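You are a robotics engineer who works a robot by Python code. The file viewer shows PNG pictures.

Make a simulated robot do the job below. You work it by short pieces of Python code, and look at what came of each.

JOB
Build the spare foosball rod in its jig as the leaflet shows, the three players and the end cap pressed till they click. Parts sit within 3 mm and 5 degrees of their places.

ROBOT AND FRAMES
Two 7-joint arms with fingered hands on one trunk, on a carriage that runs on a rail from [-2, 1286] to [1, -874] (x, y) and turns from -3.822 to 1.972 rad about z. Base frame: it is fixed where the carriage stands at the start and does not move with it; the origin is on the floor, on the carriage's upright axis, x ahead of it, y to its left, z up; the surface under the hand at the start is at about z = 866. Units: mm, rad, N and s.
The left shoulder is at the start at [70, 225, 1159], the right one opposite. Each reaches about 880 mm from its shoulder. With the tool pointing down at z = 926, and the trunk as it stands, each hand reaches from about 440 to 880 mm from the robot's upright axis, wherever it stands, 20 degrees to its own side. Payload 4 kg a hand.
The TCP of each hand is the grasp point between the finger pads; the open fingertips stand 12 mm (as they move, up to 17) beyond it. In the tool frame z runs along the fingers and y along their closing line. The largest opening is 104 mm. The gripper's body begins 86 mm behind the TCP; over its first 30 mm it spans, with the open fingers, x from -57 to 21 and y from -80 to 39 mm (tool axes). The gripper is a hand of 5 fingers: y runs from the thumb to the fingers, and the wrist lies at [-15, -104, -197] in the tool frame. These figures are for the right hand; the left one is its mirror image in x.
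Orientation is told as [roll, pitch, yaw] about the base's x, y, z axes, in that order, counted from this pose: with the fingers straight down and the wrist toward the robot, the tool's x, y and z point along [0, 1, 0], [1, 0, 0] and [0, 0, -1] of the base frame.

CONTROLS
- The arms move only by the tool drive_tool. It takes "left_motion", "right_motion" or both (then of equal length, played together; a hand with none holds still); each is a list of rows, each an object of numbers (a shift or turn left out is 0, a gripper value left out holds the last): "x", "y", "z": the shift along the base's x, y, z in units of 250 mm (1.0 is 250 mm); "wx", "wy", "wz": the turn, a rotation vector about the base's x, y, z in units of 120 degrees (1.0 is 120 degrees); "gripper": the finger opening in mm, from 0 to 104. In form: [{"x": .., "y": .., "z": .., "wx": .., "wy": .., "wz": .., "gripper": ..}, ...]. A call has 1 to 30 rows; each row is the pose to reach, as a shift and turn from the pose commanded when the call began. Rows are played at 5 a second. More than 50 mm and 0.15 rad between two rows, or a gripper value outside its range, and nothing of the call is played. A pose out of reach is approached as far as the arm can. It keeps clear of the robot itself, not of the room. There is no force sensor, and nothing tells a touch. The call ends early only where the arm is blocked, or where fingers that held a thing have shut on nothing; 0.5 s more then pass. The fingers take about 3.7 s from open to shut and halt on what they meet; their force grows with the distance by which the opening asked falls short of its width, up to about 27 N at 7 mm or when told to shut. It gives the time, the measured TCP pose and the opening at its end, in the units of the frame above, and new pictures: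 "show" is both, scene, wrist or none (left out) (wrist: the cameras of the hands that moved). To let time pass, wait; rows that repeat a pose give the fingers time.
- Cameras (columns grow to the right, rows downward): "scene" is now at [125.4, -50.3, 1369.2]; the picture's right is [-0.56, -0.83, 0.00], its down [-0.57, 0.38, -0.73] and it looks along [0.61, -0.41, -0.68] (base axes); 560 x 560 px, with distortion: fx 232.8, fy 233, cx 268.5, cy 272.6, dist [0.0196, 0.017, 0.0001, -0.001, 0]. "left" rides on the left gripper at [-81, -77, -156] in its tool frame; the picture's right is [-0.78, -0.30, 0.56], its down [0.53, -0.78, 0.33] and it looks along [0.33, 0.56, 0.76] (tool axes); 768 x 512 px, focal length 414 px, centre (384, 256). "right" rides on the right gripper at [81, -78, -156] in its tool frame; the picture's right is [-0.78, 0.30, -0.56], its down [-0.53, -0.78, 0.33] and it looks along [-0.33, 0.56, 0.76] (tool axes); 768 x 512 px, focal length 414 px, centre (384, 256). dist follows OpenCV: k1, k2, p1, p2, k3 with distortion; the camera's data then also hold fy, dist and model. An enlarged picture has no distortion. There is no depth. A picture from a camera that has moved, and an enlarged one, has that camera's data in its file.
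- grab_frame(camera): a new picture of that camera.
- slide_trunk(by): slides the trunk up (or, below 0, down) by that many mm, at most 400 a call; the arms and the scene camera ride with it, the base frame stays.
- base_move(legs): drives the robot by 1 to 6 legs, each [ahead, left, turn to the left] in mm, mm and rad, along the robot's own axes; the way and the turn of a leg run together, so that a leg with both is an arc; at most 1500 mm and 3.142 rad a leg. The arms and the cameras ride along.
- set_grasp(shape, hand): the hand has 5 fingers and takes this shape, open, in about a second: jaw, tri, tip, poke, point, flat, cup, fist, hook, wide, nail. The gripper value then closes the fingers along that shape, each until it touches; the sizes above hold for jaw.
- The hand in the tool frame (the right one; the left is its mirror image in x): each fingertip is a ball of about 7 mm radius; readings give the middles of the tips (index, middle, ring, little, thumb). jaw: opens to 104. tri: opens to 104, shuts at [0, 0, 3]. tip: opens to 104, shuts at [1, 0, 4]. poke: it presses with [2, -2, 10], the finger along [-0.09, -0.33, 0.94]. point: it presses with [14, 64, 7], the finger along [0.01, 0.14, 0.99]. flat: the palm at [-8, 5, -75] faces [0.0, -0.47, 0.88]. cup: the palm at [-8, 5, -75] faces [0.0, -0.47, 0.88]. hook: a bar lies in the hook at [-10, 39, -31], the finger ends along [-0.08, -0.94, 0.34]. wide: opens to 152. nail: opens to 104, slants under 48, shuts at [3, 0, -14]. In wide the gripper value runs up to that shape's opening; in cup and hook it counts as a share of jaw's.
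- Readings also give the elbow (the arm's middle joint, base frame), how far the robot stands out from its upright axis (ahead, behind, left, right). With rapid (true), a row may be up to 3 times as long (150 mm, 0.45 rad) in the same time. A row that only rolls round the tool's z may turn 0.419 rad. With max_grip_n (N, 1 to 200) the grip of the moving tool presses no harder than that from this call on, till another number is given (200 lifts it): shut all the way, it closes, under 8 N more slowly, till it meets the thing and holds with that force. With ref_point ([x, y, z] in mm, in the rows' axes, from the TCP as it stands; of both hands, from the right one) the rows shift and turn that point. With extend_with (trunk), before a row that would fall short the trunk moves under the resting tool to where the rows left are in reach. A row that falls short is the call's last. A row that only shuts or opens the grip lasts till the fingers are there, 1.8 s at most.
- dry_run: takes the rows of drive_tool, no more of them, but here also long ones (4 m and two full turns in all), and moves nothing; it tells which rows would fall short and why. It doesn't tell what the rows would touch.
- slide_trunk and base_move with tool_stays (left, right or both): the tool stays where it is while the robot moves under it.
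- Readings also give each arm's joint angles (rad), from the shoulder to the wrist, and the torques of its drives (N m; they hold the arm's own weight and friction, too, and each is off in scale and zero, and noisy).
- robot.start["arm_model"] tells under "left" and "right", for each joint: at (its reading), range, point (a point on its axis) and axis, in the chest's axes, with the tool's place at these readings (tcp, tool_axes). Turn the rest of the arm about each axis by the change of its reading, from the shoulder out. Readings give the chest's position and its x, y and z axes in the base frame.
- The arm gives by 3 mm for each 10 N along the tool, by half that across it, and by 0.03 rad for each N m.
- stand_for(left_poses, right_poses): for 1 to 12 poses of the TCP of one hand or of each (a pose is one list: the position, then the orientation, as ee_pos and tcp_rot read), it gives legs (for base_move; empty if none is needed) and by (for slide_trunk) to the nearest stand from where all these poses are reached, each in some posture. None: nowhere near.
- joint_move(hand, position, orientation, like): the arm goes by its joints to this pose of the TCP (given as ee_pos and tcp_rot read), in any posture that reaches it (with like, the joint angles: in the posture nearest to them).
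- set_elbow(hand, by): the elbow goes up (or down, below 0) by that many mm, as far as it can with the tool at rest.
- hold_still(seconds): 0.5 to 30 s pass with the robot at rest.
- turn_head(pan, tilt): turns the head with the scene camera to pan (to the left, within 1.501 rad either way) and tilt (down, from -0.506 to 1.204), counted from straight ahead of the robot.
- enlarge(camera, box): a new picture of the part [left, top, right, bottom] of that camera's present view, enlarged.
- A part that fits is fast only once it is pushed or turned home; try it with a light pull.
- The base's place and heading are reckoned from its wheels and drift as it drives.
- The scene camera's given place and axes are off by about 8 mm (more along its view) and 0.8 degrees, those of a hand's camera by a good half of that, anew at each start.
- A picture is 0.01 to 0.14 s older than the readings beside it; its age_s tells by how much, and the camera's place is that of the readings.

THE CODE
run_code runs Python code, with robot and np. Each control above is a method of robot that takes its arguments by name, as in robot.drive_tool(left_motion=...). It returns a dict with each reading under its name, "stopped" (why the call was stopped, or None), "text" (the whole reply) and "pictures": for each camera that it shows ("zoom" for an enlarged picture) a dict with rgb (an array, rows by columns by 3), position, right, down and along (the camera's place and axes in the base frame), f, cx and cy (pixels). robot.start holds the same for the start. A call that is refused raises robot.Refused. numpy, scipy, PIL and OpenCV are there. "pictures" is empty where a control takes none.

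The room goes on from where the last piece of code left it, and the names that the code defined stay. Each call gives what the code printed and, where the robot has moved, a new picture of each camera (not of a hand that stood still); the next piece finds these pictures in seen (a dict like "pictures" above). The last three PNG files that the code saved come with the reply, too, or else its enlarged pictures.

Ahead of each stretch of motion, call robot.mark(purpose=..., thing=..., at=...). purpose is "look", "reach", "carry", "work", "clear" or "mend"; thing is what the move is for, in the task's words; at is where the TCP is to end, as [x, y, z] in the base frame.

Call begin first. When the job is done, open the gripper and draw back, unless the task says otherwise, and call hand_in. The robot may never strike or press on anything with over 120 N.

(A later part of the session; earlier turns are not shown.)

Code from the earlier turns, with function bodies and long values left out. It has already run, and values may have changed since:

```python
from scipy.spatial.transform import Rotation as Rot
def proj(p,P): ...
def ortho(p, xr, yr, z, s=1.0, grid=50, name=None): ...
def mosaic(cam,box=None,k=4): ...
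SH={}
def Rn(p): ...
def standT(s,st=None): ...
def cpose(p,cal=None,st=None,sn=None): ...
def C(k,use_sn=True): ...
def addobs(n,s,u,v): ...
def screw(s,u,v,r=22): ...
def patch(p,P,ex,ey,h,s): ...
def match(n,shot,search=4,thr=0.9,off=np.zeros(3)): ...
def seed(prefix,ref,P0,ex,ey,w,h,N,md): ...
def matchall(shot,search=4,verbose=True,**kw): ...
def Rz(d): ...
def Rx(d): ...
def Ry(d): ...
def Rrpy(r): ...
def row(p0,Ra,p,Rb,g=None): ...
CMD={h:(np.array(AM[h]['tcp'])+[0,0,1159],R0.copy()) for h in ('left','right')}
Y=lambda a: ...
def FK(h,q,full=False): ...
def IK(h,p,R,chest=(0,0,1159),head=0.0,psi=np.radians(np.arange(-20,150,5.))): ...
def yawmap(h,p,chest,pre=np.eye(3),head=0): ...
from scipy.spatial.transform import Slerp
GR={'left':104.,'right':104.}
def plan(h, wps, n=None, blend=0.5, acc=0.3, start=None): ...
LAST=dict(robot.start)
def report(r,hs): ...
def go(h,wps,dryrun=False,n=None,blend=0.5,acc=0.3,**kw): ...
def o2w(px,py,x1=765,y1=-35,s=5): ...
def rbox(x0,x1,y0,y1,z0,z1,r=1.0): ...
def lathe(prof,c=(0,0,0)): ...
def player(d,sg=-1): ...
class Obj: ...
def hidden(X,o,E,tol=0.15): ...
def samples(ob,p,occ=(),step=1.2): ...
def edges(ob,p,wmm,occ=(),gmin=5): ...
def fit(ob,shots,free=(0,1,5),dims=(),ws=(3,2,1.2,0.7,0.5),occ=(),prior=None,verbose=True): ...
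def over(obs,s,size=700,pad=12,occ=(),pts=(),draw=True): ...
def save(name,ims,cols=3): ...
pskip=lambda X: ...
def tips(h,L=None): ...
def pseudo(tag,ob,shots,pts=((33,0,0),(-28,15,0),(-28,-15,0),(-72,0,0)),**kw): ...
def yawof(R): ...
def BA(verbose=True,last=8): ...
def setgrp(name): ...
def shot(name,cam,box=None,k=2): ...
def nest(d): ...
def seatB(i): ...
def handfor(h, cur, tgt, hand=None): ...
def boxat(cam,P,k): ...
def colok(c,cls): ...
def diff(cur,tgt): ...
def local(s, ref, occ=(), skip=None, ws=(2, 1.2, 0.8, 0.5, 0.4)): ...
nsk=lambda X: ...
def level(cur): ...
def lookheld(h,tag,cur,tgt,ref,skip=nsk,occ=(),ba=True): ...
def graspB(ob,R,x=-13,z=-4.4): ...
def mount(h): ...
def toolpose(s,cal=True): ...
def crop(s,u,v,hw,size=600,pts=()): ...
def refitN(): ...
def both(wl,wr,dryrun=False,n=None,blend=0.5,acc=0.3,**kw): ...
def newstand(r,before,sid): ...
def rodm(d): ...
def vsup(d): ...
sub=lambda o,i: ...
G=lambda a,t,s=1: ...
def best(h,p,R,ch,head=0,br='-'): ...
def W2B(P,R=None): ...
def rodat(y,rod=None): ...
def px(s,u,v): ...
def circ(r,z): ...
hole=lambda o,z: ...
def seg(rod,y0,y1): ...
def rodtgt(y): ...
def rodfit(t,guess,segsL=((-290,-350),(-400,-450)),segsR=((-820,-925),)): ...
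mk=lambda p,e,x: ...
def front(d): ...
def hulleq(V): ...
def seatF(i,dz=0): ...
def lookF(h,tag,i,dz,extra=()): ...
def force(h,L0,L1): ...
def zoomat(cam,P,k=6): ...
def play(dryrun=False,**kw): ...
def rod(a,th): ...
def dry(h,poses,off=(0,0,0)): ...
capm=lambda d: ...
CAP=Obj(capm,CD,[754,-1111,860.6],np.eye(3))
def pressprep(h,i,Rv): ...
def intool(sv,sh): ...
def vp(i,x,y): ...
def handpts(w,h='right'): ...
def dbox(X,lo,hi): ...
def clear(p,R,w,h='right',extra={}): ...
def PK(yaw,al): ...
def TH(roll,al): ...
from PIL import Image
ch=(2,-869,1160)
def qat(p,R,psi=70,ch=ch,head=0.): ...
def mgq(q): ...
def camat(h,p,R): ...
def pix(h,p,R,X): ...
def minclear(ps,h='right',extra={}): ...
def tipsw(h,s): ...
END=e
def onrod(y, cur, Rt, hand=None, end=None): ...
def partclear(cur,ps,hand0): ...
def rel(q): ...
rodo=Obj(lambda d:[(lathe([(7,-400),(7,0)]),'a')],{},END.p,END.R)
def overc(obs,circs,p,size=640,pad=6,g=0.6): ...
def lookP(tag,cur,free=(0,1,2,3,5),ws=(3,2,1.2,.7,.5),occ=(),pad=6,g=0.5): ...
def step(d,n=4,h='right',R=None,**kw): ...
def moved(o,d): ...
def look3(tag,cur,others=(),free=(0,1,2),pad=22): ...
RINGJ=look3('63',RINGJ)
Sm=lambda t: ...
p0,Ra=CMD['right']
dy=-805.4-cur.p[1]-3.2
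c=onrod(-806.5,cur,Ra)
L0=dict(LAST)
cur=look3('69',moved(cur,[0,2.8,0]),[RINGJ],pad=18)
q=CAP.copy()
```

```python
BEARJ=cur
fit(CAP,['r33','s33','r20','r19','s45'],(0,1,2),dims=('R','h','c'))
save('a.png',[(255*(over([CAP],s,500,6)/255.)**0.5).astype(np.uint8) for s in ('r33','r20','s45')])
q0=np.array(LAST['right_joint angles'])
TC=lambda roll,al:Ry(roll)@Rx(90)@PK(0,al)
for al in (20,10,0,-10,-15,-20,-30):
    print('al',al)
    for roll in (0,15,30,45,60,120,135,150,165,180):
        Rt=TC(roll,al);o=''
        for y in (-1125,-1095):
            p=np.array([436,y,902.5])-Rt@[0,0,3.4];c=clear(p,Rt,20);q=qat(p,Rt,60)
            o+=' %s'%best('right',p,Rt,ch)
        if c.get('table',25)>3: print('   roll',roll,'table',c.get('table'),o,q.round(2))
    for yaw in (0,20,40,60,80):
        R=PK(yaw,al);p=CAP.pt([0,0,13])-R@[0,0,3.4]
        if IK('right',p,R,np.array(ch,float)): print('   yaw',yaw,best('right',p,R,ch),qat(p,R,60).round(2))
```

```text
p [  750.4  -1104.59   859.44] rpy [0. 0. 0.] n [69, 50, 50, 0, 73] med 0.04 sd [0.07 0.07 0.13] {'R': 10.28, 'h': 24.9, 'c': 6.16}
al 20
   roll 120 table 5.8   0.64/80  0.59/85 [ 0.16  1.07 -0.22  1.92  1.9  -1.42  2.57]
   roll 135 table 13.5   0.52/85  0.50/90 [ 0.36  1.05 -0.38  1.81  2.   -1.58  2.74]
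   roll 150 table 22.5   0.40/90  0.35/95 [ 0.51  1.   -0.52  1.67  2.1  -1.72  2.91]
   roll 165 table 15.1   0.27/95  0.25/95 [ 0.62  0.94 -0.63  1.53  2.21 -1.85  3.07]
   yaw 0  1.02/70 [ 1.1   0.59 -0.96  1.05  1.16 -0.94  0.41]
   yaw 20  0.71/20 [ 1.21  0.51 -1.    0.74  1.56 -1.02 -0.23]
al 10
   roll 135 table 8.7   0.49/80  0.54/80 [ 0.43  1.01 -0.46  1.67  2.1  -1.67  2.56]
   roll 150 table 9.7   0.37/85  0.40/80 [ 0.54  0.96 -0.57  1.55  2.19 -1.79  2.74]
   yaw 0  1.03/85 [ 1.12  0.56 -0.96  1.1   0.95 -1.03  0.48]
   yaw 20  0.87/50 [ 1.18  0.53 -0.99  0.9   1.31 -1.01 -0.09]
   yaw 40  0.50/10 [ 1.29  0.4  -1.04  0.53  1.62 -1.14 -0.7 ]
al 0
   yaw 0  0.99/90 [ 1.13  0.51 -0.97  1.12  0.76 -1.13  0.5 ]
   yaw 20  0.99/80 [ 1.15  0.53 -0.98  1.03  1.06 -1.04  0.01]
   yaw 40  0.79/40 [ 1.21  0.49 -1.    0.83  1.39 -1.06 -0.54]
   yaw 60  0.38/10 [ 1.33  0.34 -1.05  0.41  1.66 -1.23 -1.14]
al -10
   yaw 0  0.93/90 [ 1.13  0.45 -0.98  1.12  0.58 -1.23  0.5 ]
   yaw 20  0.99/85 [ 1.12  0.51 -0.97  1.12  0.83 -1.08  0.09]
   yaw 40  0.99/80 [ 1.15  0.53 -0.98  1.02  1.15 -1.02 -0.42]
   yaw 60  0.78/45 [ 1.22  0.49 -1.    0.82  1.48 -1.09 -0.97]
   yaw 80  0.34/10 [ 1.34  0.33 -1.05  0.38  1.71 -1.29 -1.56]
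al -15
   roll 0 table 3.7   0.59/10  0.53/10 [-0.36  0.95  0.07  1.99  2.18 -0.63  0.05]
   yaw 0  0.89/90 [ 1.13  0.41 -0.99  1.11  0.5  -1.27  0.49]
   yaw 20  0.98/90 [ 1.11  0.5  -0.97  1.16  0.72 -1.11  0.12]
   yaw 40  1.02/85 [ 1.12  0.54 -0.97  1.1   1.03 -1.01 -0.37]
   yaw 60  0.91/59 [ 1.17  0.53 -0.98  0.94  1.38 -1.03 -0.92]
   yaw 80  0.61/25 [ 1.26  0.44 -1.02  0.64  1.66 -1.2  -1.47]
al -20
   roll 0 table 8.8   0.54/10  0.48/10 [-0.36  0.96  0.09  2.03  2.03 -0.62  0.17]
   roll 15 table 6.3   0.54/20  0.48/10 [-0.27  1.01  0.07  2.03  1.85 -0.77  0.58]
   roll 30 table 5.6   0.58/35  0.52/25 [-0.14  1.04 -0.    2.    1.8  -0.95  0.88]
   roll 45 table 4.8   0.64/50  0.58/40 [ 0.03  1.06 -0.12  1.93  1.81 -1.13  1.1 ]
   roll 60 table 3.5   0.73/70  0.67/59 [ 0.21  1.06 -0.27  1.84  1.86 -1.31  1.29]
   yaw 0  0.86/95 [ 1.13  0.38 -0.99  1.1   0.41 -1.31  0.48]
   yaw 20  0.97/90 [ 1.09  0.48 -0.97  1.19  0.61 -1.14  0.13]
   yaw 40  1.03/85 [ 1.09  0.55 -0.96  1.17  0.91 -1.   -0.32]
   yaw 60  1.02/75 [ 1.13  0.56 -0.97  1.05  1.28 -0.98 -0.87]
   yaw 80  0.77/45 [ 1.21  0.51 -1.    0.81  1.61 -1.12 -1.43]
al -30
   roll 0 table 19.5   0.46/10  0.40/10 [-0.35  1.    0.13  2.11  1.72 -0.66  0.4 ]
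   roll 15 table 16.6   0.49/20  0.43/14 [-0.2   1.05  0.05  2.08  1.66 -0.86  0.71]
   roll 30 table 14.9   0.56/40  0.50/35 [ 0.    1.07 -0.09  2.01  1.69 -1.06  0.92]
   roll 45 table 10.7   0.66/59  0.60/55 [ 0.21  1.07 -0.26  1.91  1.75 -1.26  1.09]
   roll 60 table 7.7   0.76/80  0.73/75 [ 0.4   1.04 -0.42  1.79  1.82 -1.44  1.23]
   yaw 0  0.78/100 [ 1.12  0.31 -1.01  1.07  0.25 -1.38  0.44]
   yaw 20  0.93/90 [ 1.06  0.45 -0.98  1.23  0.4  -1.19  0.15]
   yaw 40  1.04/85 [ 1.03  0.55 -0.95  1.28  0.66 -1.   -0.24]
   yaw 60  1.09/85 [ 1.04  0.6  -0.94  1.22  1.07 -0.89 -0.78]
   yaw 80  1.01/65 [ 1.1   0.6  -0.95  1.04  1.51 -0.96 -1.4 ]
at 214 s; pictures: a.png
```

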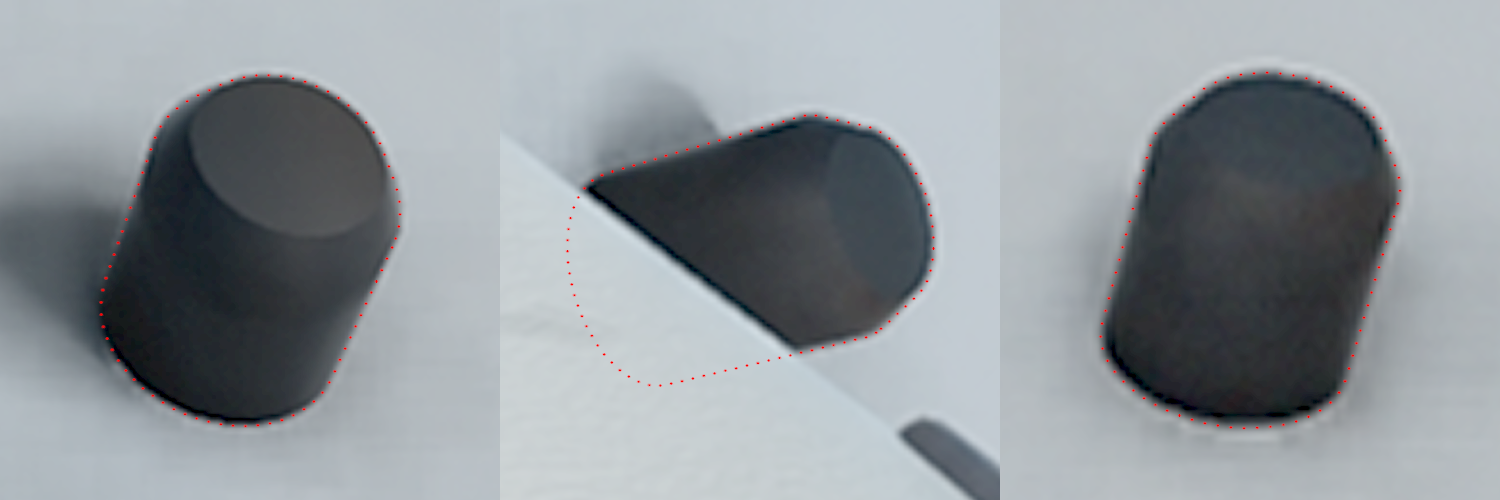

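```python
capm=lambda d:[(lathe([(d['R'],0),(d['R'],d['h1']),(d['Rt'],d['h'])]),'k')]
CD=dict(R=10.25,h1=18.5,Rt=8,h=24,r=7.2);CAP=Obj(capm,CD,CAP.p,np.eye(3))
fit(CAP,['r33','s33','r20','s45','l53'],(0,1,2),dims=('R','h','h1','Rt'))
save('a.png',[(255*(over([CAP],s,500,6)/255.)**0.5).astype(np.uint8) for s in ('r33','r20','s45')])
AC=-25
R=PK(58,AC);gp,gR=W2B(CAP.pt([0,0,11.5])-R@[0.4,0,3.4],R);print(gp,clear(gp,gR,32))
p0,Ra=CMD['right'];S=Slerp([0,1],Rot.from_matrix([Ra,gR]));Sm=lambda t:S(t).as_matrix()
rb=dict(fl=((417,-810,883),(455.5,-805.5,921.5)),bar=((424.5,-830,890),(448.5,-806,914.5)))
wps=[(p0+[0,-14,26],Sm(0.03),34,10),(np.array([520,-920,950.]),Sm(0.35),33),(gp+[-25,22,55],Sm(0.92),32),(gp+[0,0,26],gR,32,12)]
GRs=GR['right'];GR['right']=34
ps=plan('right',wps)
for p,R,g in ps: print(p.round(),clear(p,R,34,'right',rb),qat(p,R,65).round(2))
print(go('right',wps,True));GR['right']=GRs
for roll in (0,15):
    Rt=TC(roll,AC);tp=lambda y:np.array([436,y,902.5])-Rt@[0,0,3.4]
    S2=Slerp([0,1],Rot.from_matrix([gR,Rt]))
    print(np.degrees(Rot.from_matrix(Rt@gR.T).magnitude()),dry('right',[(w[0],w[1]) for w in wps]+[(gp,gR),(np.array([600,-1130,930]),S2(0.5).as_matrix()),(tp(-1140),Rt),(tp(-1120),Rt),(tp(-1080),Rt)]))
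    o=IK('right',tp(-1120),Rt,np.array(ch,float));print(o['elbow'][8:24:3].round())
```

```text
p [  750.38 -1104.58   859.5 ] rpy [0. 0. 0.] n [69, 50, 49, 73, 55] med 0.05 sd [0.07 0.07 0.11] {'R': 10.29, 'h': 22.78, 'h1': 18.77, 'Rt': 8.01}
[  749.78 -1103.52   874.25] {'table': 2.4}
[ 438. -823.  906.] {'rod': 8.0, 'pl3': 22.8, 'fl': 3.3, 'bar': 3.7} [ 0.99  0.43 -1.1   1.54  2.08 -1.49 -2.48]
[ 438. -825.  910.] {'rod': 8.4, 'pl3': 24.6, 'fl': 5.1, 'bar': 3.7} [ 0.99  0.43 -1.09  1.55  2.08 -1.49 -2.46]
[ 438. -829.  916.] {'rod': 10.4, 'fl': 8.1, 'bar': 3.7} [ 0.99  0.45 -1.08  1.57  2.09 -1.48 -2.44]
[ 438. -833.  924.] {'rod': 14.9, 'fl': 12.3, 'bar': 5.8} [ 1.    0.47 -1.07  1.6   2.1  -1.47 -2.41]
[ 444. -843.  931.] {'rod': 16.4, 'fl': 21.0, 'bar': 9.9} [ 1.    0.51 -1.06  1.63  2.1  -1.44 -2.36]
[ 460. -858.  936.] {'rod': 17.4, 'bar': 21.0} [ 0.99  0.56 -1.04  1.65  2.1  -1.37 -2.28]
[ 476. -875.  939.] {} [ 0.99  0.62 -1.02  1.68  2.09 -1.31 -2.19]
[ 492. -892.  943.] {} [ 0.98  0.67 -1.    1.7   2.07 -1.24 -2.09]
[ 509. -909.  947.] {} [ 0.98  0.71 -0.98  1.71  2.04 -1.18 -1.99]
[ 528. -926.  949.] {} [ 0.98  0.75 -0.96  1.72  2.   -1.13 -1.88]
[ 550. -944.  947.] {} [ 0.98  0.77 -0.95  1.7   1.96 -1.08 -1.78]
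[ 573. -962.  945.] {} [ 0.99  0.78 -0.95  1.68  1.9  -1.03 -1.68]
[ 596. -980.  942.] {} [ 1.    0.79 -0.95  1.65  1.83 -0.99 -1.56]
[ 619. -998.  940.] {} [ 1.02  0.79 -0.96  1.61  1.75 -0.96 -1.44]
[  642. -1016.   938.] {} [ 1.04  0.78 -0.97  1.57  1.66 -0.94 -1.3 ]
[  665. -1035.   935.] {} [ 1.07  0.77 -0.98  1.51  1.57 -0.93 -1.17]
[  688. -1053.   933.] {} [ 1.1   0.74 -1.    1.45  1.47 -0.93 -1.04]
[  711. -1070.   930.] {} [ 1.14  0.71 -1.02  1.37  1.38 -0.94 -0.92]
[  727. -1083.   926.] {} [ 1.16  0.68 -1.03  1.3   1.32 -0.94 -0.84]
[  734. -1090.   918.] {} [ 1.16  0.66 -1.04  1.27  1.28 -0.94 -0.8 ]
[  741. -1096.   911.] {} [ 1.16  0.64 -1.04  1.23  1.25 -0.93 -0.77]
[  746. -1100.   905.] {} [ 1.17  0.63 -1.05  1.2   1.23 -0.93 -0.74]
[  749. -1103.   901.] {} [ 1.17  0.62 -1.05  1.18  1.21 -0.93 -0.73]
[  750. -1104.   900.] {} [ 1.17  0.62 -1.05  1.18  1.21 -0.93 -0.73]
24 rows
every row is in reach
right fingertips at the last pose, as now bent (base frame): [[760.0, -1091.0, 897.0], [733.0, -1097.0, 958.0], [743.0, -1104.0, 971.0], [750.0, -1110.0, 981.0], [742.0, -1118.0, 899.0]]
103.60656188506977 every row is in reach
[[   39. -1246.   857.]
 [   21. -1302.   895.]
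 [   15. -1351.   944.]
 [   23. -1391.  1001.]
 [   44. -1419.  1062.]
 [   77. -1433.  1123.]]
110.73550096411851 every row is in reach
[[   67. -1259.   862.]
 [   48. -1314.   901.]
 [   41. -1361.   951.]
 [   46. -1399.  1010.]
 [   64. -1423.  1073.]
 [   92. -1433.  1136.]]
at 214 s; pictures: scene, a.png
```

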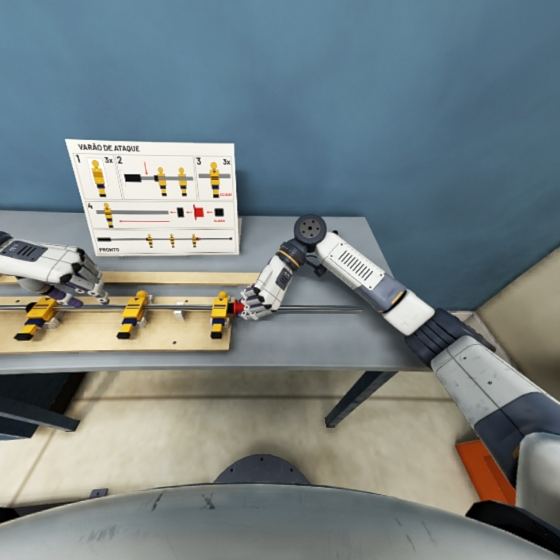

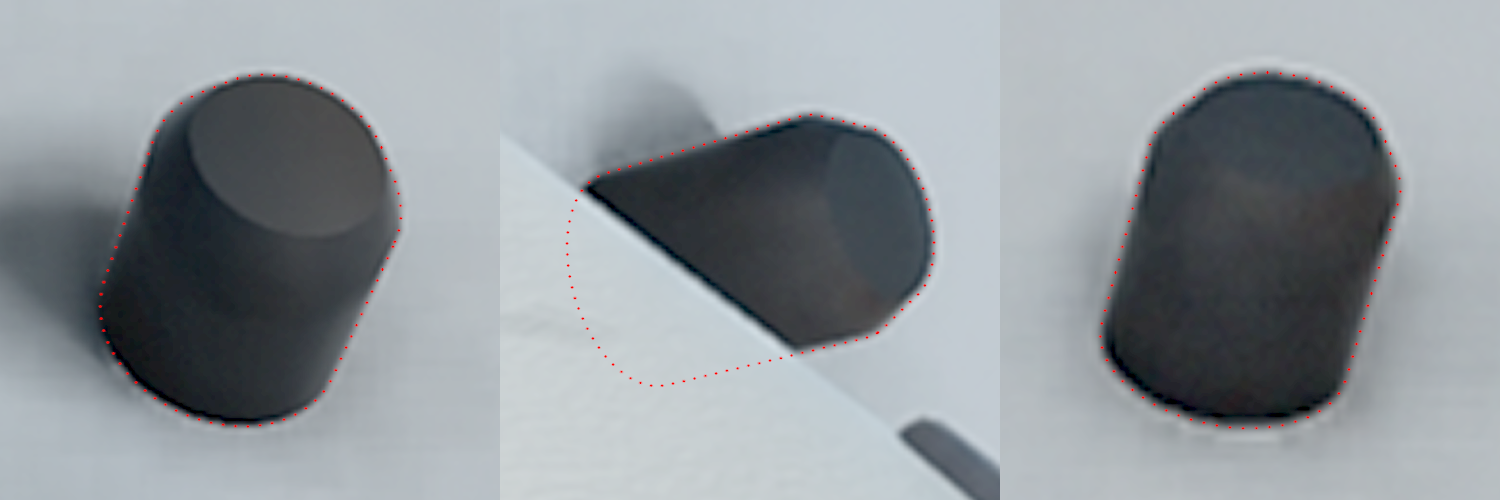

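```python
robot.mark(purpose='clear',thing='red bearing',at=(p0+[0,-14,26]).tolist())
play(right=[(p0,Ra,35)])
robot.mark(purpose='reach',thing='end cap',at=gp.tolist())
go('right',wps)
BEARJ=look3('70',BEARJ,[RINGJ],pad=18)
Image.open('a.png').save('b.png')
shot('s70b','scene',boxat('scene',CAP.pt([0,0,20]),6),6)
matchall('r70',4,thr=0.9);BA(False)
q=CAP.copy();fit(q,['r70','s70b'],(0,1,2));diff(q,CAP)
tt=tipsw('right','r70');o,T=toolpose('r70');print(tt[[0,4]],o,'part in tool',(q.pt([0,0,11.5+26])-o)@T)
save('a.png',[over([q],s,800,30,pts=[(tt[0],7),(tt[4],8)]) for s in ('r70','s70b')])
```

```text
right t 215.6 pos [438.6, -822.2, 904.0] err [ 0.84  0.1  -0.37] rot err [3.97 3.51 2.03] grip 36.6
  q [0.874, 0.36, -0.922, 1.531, 1.953, -1.611, -2.436] tau [22.49, 0.13, 5.01, 3.94, 0.93, 0.2, 0.15] elbow [330.6, -1196.2, 964.2] chest [1.9, -868.0, 1162.6]
  tips [[-1.2, 25.2, 4.0], [-9.0, -4.0, -48.0], [-25.2, -6.7, -58.1], [-36.8, -8.6, -63.0], [-0.6, -26.4, 3.6]]
right joints allow a turn about the tool's z of [2.094, -0.873]
24 rows
right t 220.8 pos [748.9, -1103.5, 900.1] err [-0.88  0.02 -0.15] rot err [ 2.72 -1.3   1.21] grip 30.4
  q [1.107, 0.588, -0.93, 1.173, 1.141, -0.976, -0.761] tau [28.48, 3.29, 5.61, 3.6, 0.16, 0.56, 0.16] elbow [337.0, -1270.0, 1040.7] chest [2.0, -868.1, 1162.5]
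  tips [[0.9, 24.5, 3.8], [-9.0, -3.9, -47.1], [-25.2, -6.8, -55.1], [-37.0, -7.6, -61.9], [-0.7, -24.4, 3.6]]
right joints allow a turn about the tool's z of [2.967, -0.873]
local s70 [ 0.67 -0.62 -0.31] 288
local l70 [-0.24  0.02  0.4 ] 257
p [ 436.14 -805.47  901.73] rpy [ -90.    -68.02 -179.94] n [83, 45] med 0.07 sd [0.1  0.08 0.11] {}
gap to player face 16.08
p [  747.97 -1104.     861.62] rpy [0. 0. 0.] n [31, 73] med 0.07 sd [0.43 0.13 0.35] {}
part - target [-2.41  0.58  2.12] rot [0. 0. 0.]
[[  764.64 -1083.11   897.48]
 [  740.   -1125.37   898.17]] [  751.03 -1103.51   901.22] part in tool [ 3.01 -2.04  0.89]
at 221 s; pictures: scene, right, b.png, a.png
```

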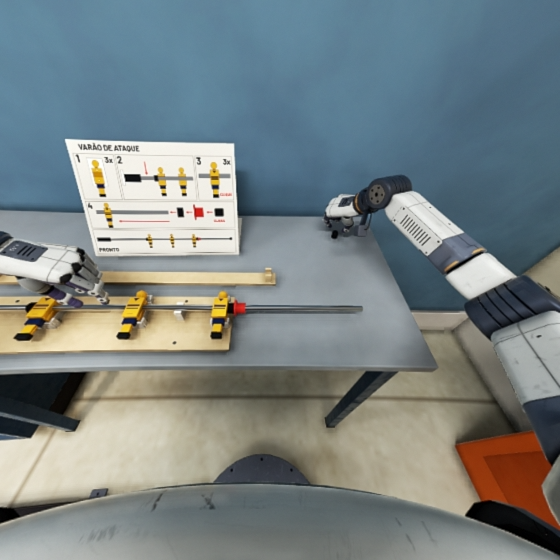

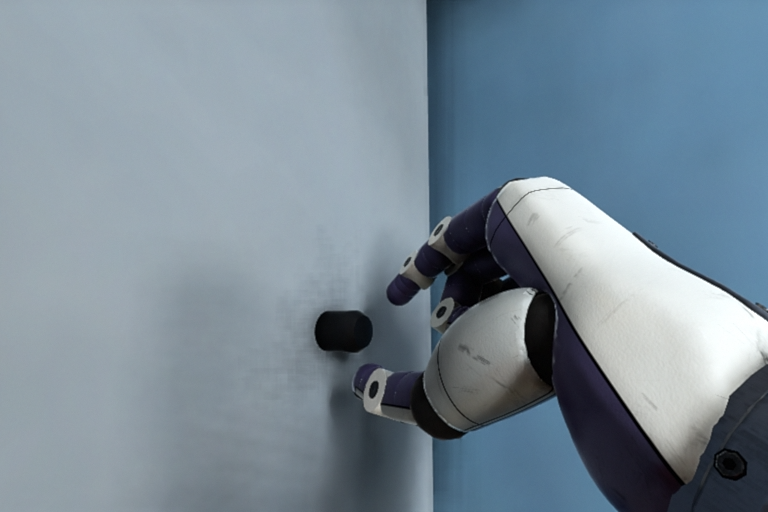

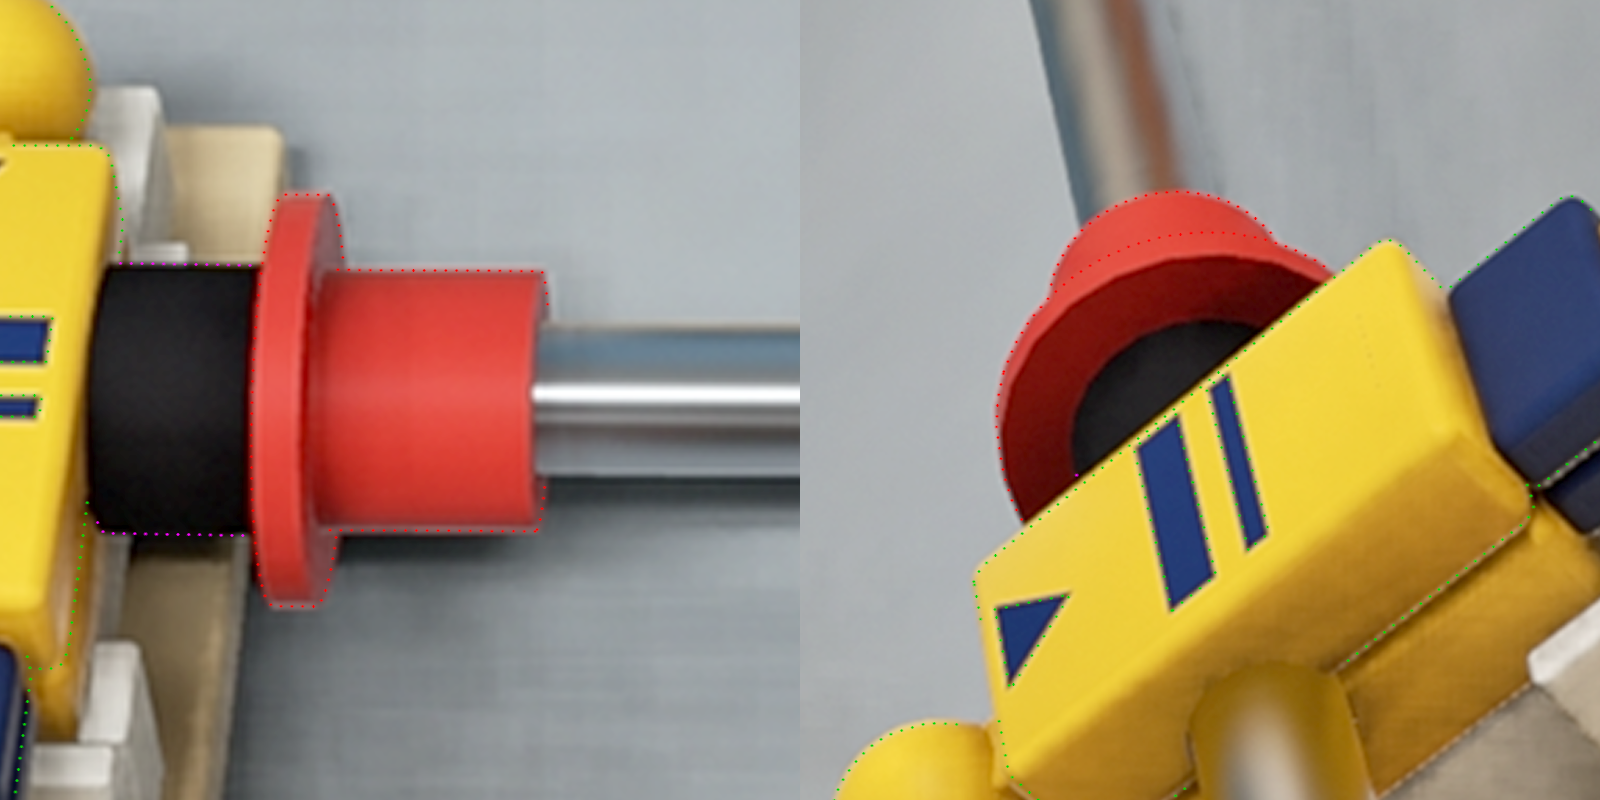

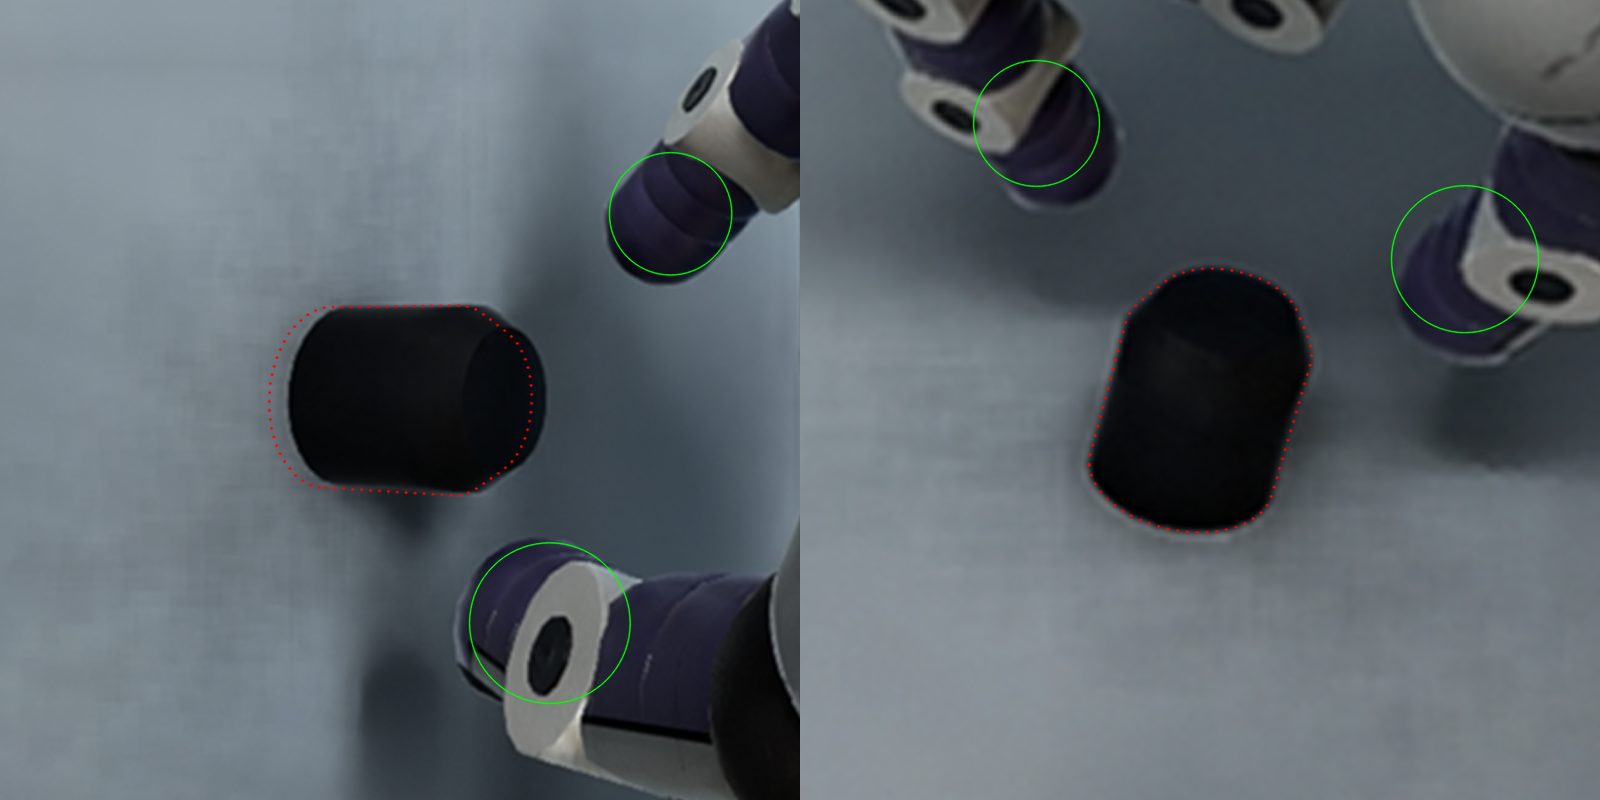

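```python
def uncrop(ob,p,size,pad,uvs):
    V=np.concatenate([v for v,_ in ob.world()]);uv=proj(p,V);sc=p['f']/((V.mean(0)-p['position'])@p['along'])
    c=(uv.max(0)+uv.min(0))/2;hw=(uv.max(0)-uv.min(0)).max()/2+pad*sc;k=size/2/hw
    return (np.array(uvs,float)-size/2)/k+c
ur=uncrop(q,C('r70'),800,30,[(665,224),(535,620)]);us=uncrop(q,C('s70b'),800,30,[(258,147),(672,288)])
c2=CAP.copy();fit(c2,['s70b'],(0,1))
pr=local('r70',c2,ws=(5,4,3,2,1.2,.7,.5));psn=C('s70b')
from scipy.optimize import least_squares
TT=[]
for a,b in zip(ur,us):
    r=least_squares(lambda X:np.r_[(proj(pr,X)-a)*0.23,(proj(psn,X)-b)*0.56],tt[0]);TT.append(r.x);print(r.x,r.fun)
m=np.mean(TT,0);print(m,'cap - mid',c2.pt([0,0,11.5+26])-m,'in tool',(c2.pt([0,0,11.5+26])-m)@gR, 'reported tips',tips('right')[[0,4]])
save('a.png',[over([c2],s,800,30,pts=[(TT[0],7),(TT[1],8)]) for s in (pr,psn)])
```

```text
p [  750.62 -1104.99   859.5 ] rpy [0. 0. 0.] n [73] med 0.05 sd [0.16 0.1 ] {}
local r70 [1.15 1.08 1.41] 71
[  762.32 -1085.46   896.02] [-0.05 -0.01  0.01 -0.05]
[  737.27 -1126.07   896.21] [ 0.09  0.02 -0.02  0.09]
[  749.8  -1105.76   896.11] cap - mid [0.83 0.78 0.89] in tool [-0.64  1.1  -0.68] reported tips [[  762.52 -1083.11   896.35]
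 [  737.84 -1125.35   897.06]]
at 221 s; pictures: a.png
```

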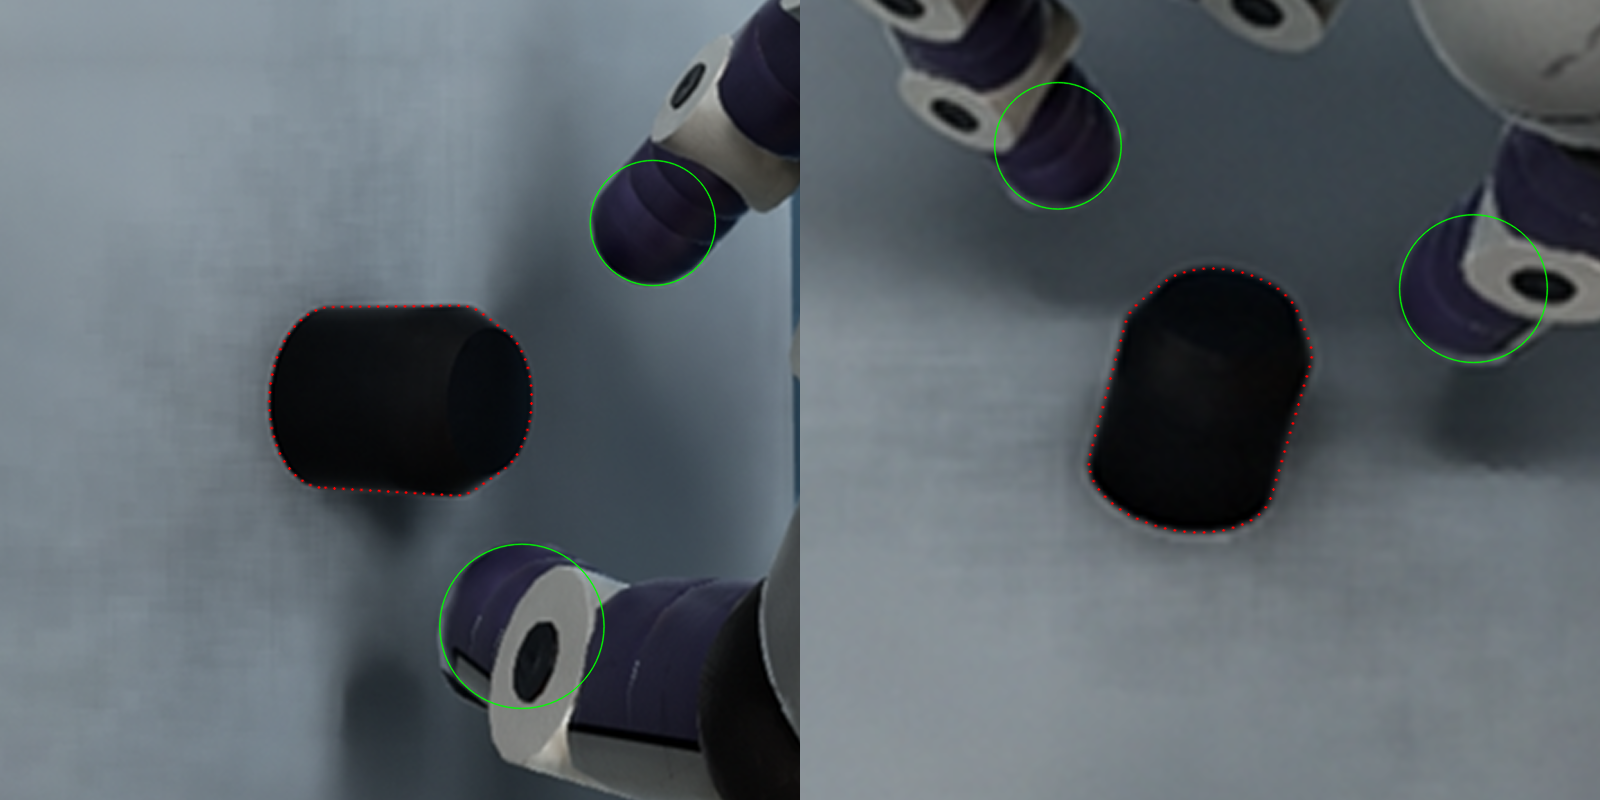

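```python
CAP=c2
go('right',[(gp+[0.8,1.0,0.2],gR,None,7)],acc=0.5)
play(right=[(*CMD['right'],12.5)],max_grip_n=14)
shot('r71','right',[256,216,512,408],4);shot('s71','scene',boxat('scene',CAP.pt([0,0,20]),6),6)
cur=CAP.copy();fit(cur,['s71'],(0,1));diff(cur,CAP)
pr=local('r71',cur,ws=(5,4,3,2,1.2,.7,.5))
c3=cur.copy();fit(c3,[pr,'s71'],(0,1,2,3,4),prior=[5,5,5,.05,.05,.05])
o,T=toolpose('r71');o=o+pr['position']-C('r71')['position'];tt=o+np.array(LAST['right_fingertips'])@T.T
print(tt[[0,4]],o,'part in tool',(cur.pt([0,0,11.5])-o)@T)
save('a.png',[(255*(over([cur],s,800,20,pts=[(tt[0],7),(tt[4],8)])/255.)**0.6).astype(np.uint8) for s in (pr,'s71')])
shot('s71e','scene',boxat('scene',END.p,6),6);shot('l71e','left',boxat('left',END.p,6),6)
e=END.copy();fit(e,['s71e','l71e'],(0,1,2),ws=(2,1.2,.7,.5))
```

```text
6 rows
right t 222.4 pos [751.7, -1103.2, 875.0] err [ 1.12 -0.68  0.55] rot err [ 1.13 -3.85  1.2 ] grip 30.4
  q [1.073, 0.572, -0.934, 1.141, 1.134, -0.93, -0.784] tau [27.23, 2.97, 5.77, 3.49, 0.27, 0.7, 0.07] elbow [335.8, -1265.0, 1032.1] chest [1.9, -868.0, 1162.5]
  tips [[0.9, 24.5, 3.8], [-9.0, -3.9, -47.1], [-25.2, -6.8, -55.1], [-37.0, -7.6, -61.9], [-0.7, -24.4, 3.6]]
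right joints allow a turn about the tool's z of [2.967, -0.873]
right t 223.8 pos [751.7, -1103.2, 875.0] err [ 1.12 -0.68  0.55] rot err [ 1.13 -3.85  1.2 ] grip 16.4
  q [1.073, 0.572, -0.934, 1.141, 1.134, -0.93, -0.784] tau [28.07, 3.71, 5.73, 3.68, 0.25, 0.65, 0.13] elbow [335.8, -1265.0, 1032.1] chest [1.9, -868.0, 1162.5]
  tips [[0.8, 14.8, 3.4], [-8.6, -3.4, -53.2], [-25.5, -6.5, -60.8], [-36.0, -8.7, -66.0], [-0.1, -15.1, 1.5]]
right joints allow a turn about the tool's z of [2.967, -0.873]
p [  752.77 -1104.19   859.5 ] rpy [0. 0. 0.] n [68] med 0.21 sd [0.2  0.14] {}
part - target [2.15 0.8  0.  ] rot [0. 0. 0.]
local r71 [-1.15  0.72  0.11] 42
p [  750.88 -1104.28   860.82] rpy [-2.4   0.75 -0.04] n [56, 67] med 0.14 sd [0.61 0.19 0.34 0.84 2.03] {}
[[  761.22 -1091.68   870.9 ]
 [  745.41 -1117.06   872.93]] [  752.77 -1103.86   874.28] part in tool [ 1.24 -0.29  3.04]
p [  436.52 -1100.31   902.77] rpy [90.    0.    0.06] n [93, 42] med 0.10 sd [0.13 0.22 0.21] {}
at 224 s; pictures: scene, right, a.png
```

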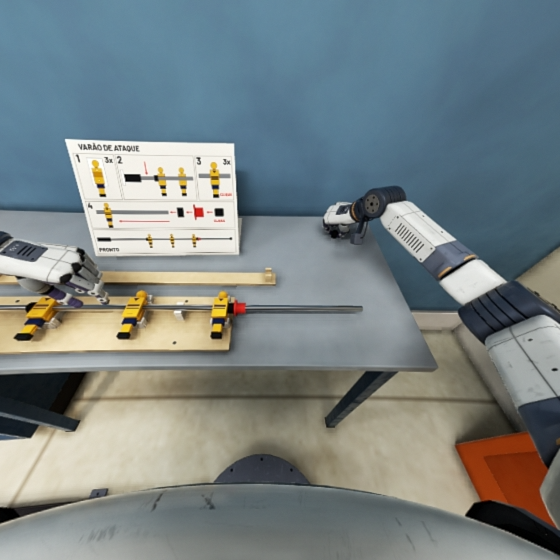

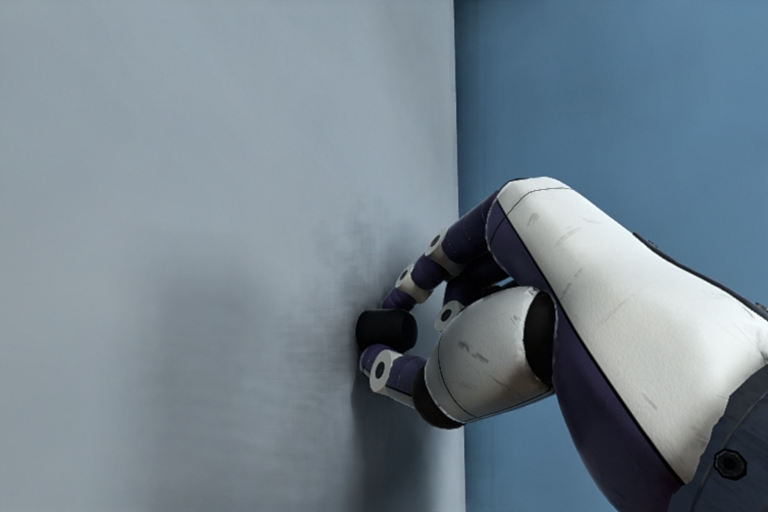

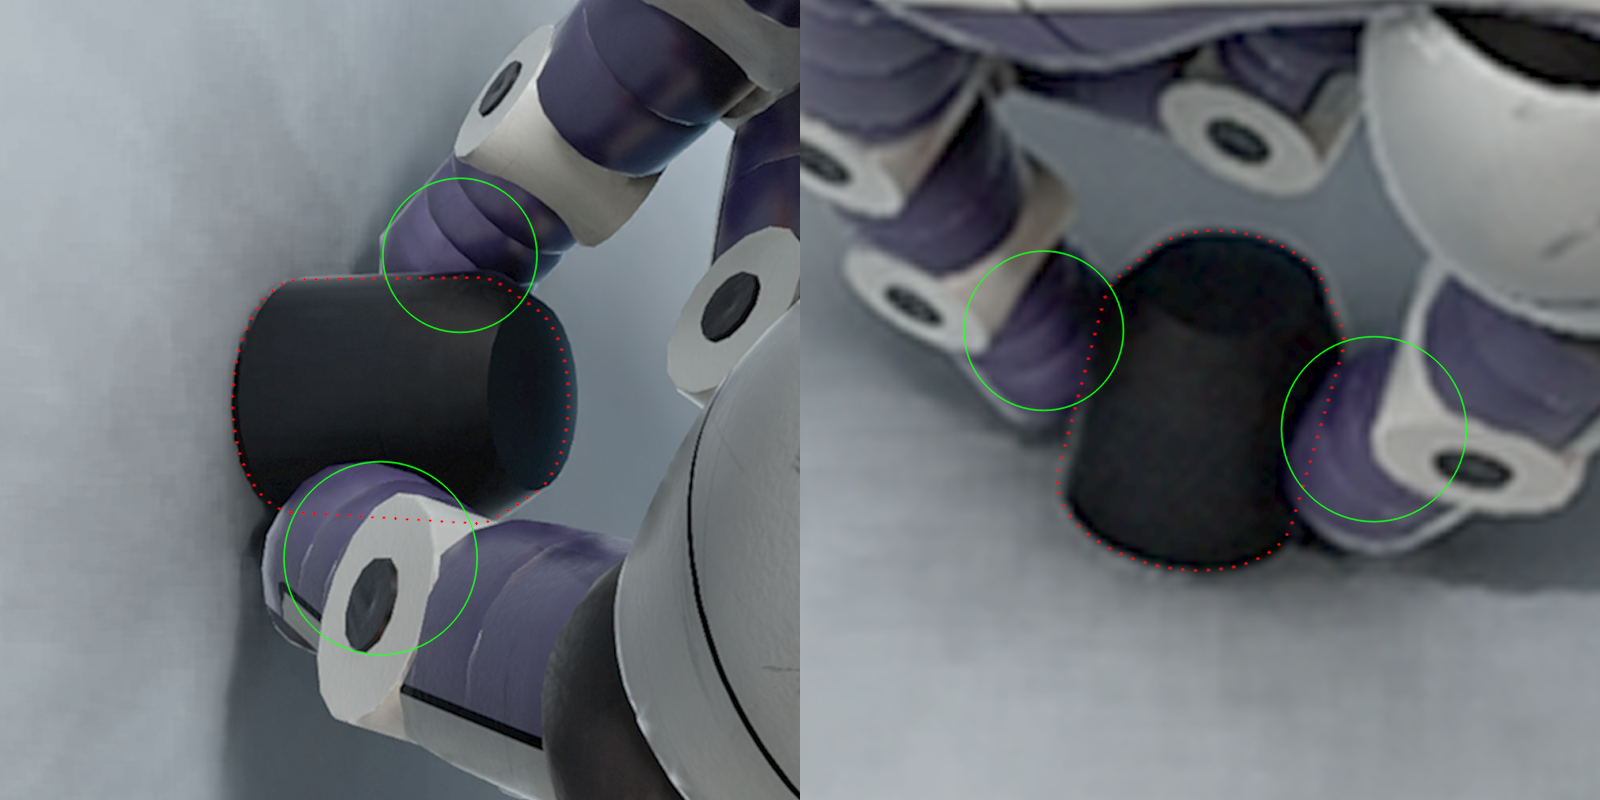

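```python
cur=c3
hand=(CMD['right'][0]+[0.8,-0.6,0.6],CMD['right'][1])
tgt=onrod(END.p[1]-8,cur,TC(4,AC));tp_,tR=handfor('right',cur,tgt,hand);print(tp_)
p0,Ra=CMD['right'];S=Slerp([0,1],Rot.from_matrix([Ra,tR]));Sm=lambda t:S(t).as_matrix()
wps=[(p0+[-2,0,24],Sm(0.02),None,12),(np.array([600,-1128,925.]),Sm(0.52),None),(tp_+[22,-12,7],Sm(0.96),None),(tp_,tR,None,10)]
ps=plan('right',wps);pc=partclear(cur,ps,CMD['right']);mc=minclear([(p,R,18) for p,R,g in ps[2:]],'right');print(pc,mc)
d=go('right',wps,True);print(d)
if d.startswith('every') and min(pc)>6.5 and min(mc.values())>6:
    robot.mark(purpose='carry',thing='end cap',at=(tp_+[0,22,0]).tolist())
    go('right',wps)
    cur,pp=lookP('72',tgt,g=0.5,ws=(4,3,2,1.2,.7,.5))
```

```text
[  436.49 -1122.64   902.78]
[298.8, 298.0, 296.7, 288.6, 268.3, 245.8, 223.6, 201.6, 180.0, 158.6, 136.7, 113.7, 90.8, 68.5, 47.0, 28.7, 19.3, 14.7, 11.3, 9.5, 9.0] {'table': 11.6, 'rod': 9.1}
21 rows
every row is in reach
right fingertips at the last pose, as now bent (base frame): [[452.0, -1120.0, 900.0], [432.0, -1174.0, 917.0], [427.0, -1188.0, 906.0], [425.0, -1197.0, 898.0], [422.0, -1120.0, 903.0]]
21 rows
right t 228.3 pos [436.6, -1123.0, 902.3] err [ 0.11 -0.36 -0.48] rot err [-1.6  -3.43  0.07] grip 16.1
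  q [-0.499, 1.314, 0.054, 2.039, 2.416, -0.387, -0.044] tau [7.99, 13.86, 5.63, 3.2, 0.39, 0.19, 0.08] elbow [49.6, -1421.3, 1077.5] chest [1.9, -868.1, 1162.9]
  tips [[0.8, 14.8, 3.4], [-8.0, -2.7, -58.2], [-25.2, -5.2, -65.8], [-38.1, -5.2, -70.5], [-0.1, -15.1, 1.5]]
right joints allow a turn about the tool's z of [0.175, -3.142]
local s72 [ 0.74  0.77 -0.39] 95
local l72 [ 0.25  0.22 -0.13] 50
p [  435.4  -1111.09   902.59] rpy [93.28 62.    3.03] n [60, 41] med 0.14 sd [0.23 0.16 0.33 1.19 0.97] {}
lead face off [-0.68 -0.   -0.15] rear off [-0.65 -0.   -0.77] gap 10.38 axis [1.54 0.   0.07]
local r72 [0.38 0.17 0.96] 55
at 228 s; pictures: scene, right, a.png
```

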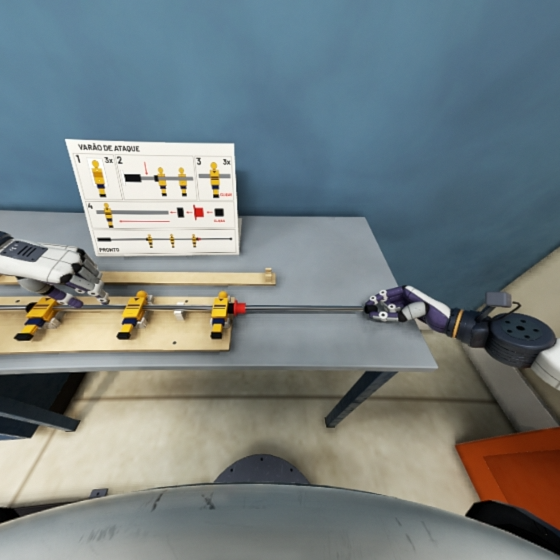

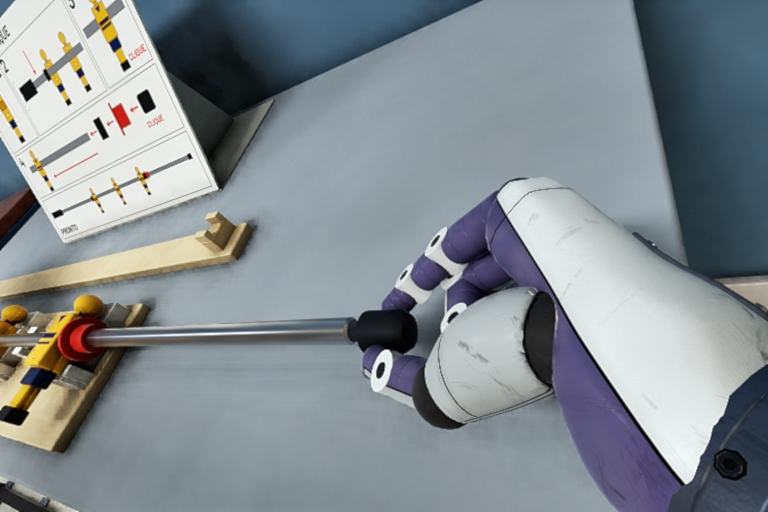

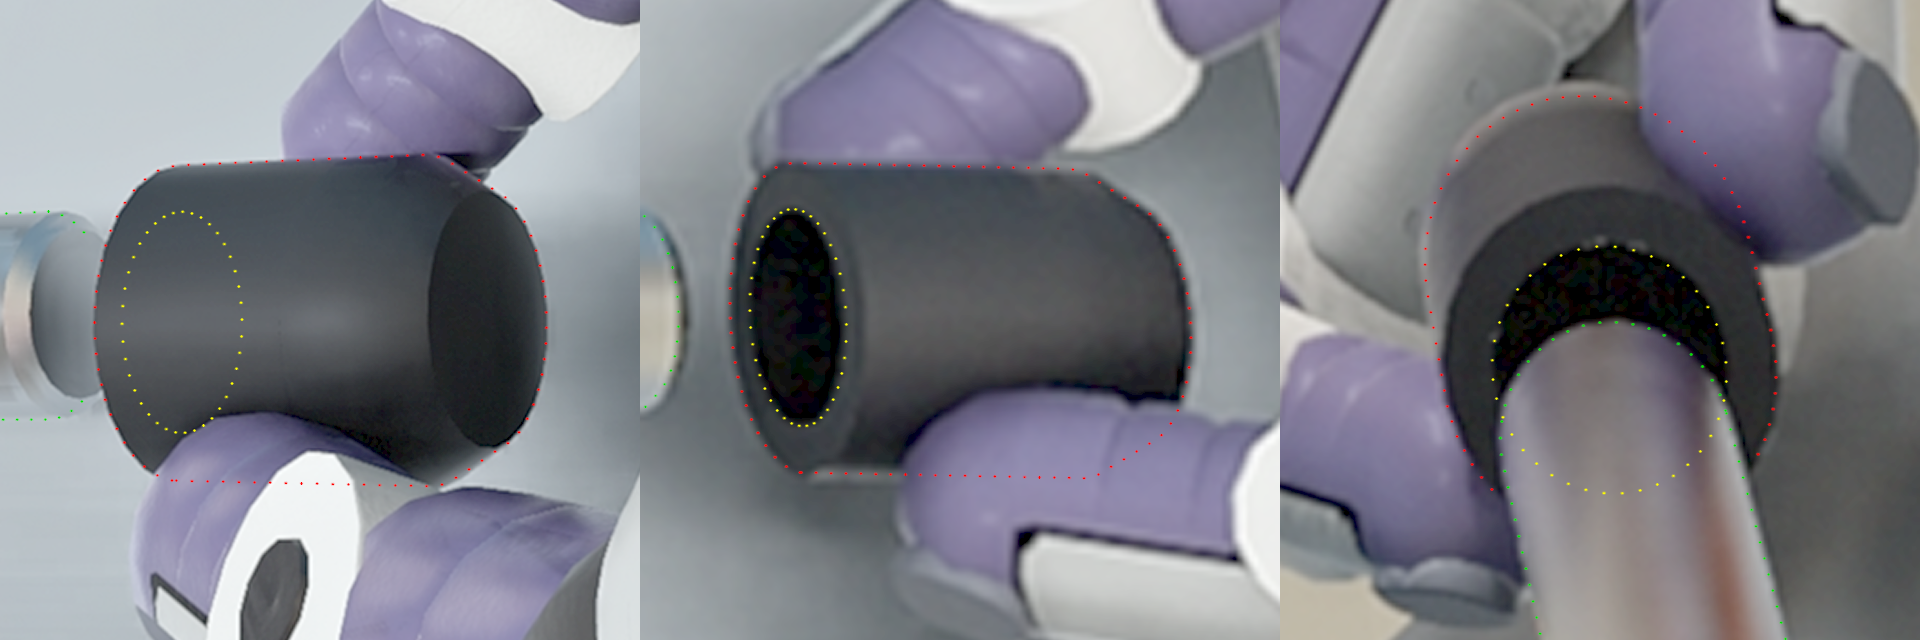

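```python
def fit3(tag,cur,free=(0,1,2,3,5),pad=10,g=0.6,ws=(2,1.2,.7,.5)):
    ps=[local(s+tag,END,[cur]) for s in 'rsl'];q=cur.copy()
    fit(q,ps,free,ws=ws,occ=[rodo],prior=[10,10,10,.05,.05,.05]);rel(q)
    save('a.png',[overc([q,END],[hole(q,0)],p,640,pad,g) for p in ps]);return q,ps
c=tgt.copy();c.p=cur.p.copy()
cur,pp=fit3('72',c)
h0=hole(cur,0);h0.d=dict(h0.d);fit(h0,pp[1:],(0,1,2),dims=('r',),occ=[rodo],ws=(1,.7,.5));print(h0.p-END.p)
```

```text
local r72 [ 1.19  0.06 -0.5 ] 64
local s72 [ 0.74  0.77 -0.39] 95
local l72 [ 0.25  0.22 -0.13] 50
p [  434.98 -1110.59   903.35] rpy [91.92 62.03  1.54] n [57, 60, 32] med 0.09 sd [0.23 0.09 0.34 1.38 0.95] {}
lead face off [-1.1  -0.    0.61] rear off [-1.19 -0.    0.25] gap 9.88 axis [ 0.9   0.   -0.22]
p [  435.17 -1110.89   902.77] rpy [91.92 62.03  1.54] n [29, 17] med 0.03 sd [0.2  0.18 0.27] {'r': 7.24}
[ -0.9  -10.17   0.03]
at 228 s; pictures: a.png
```

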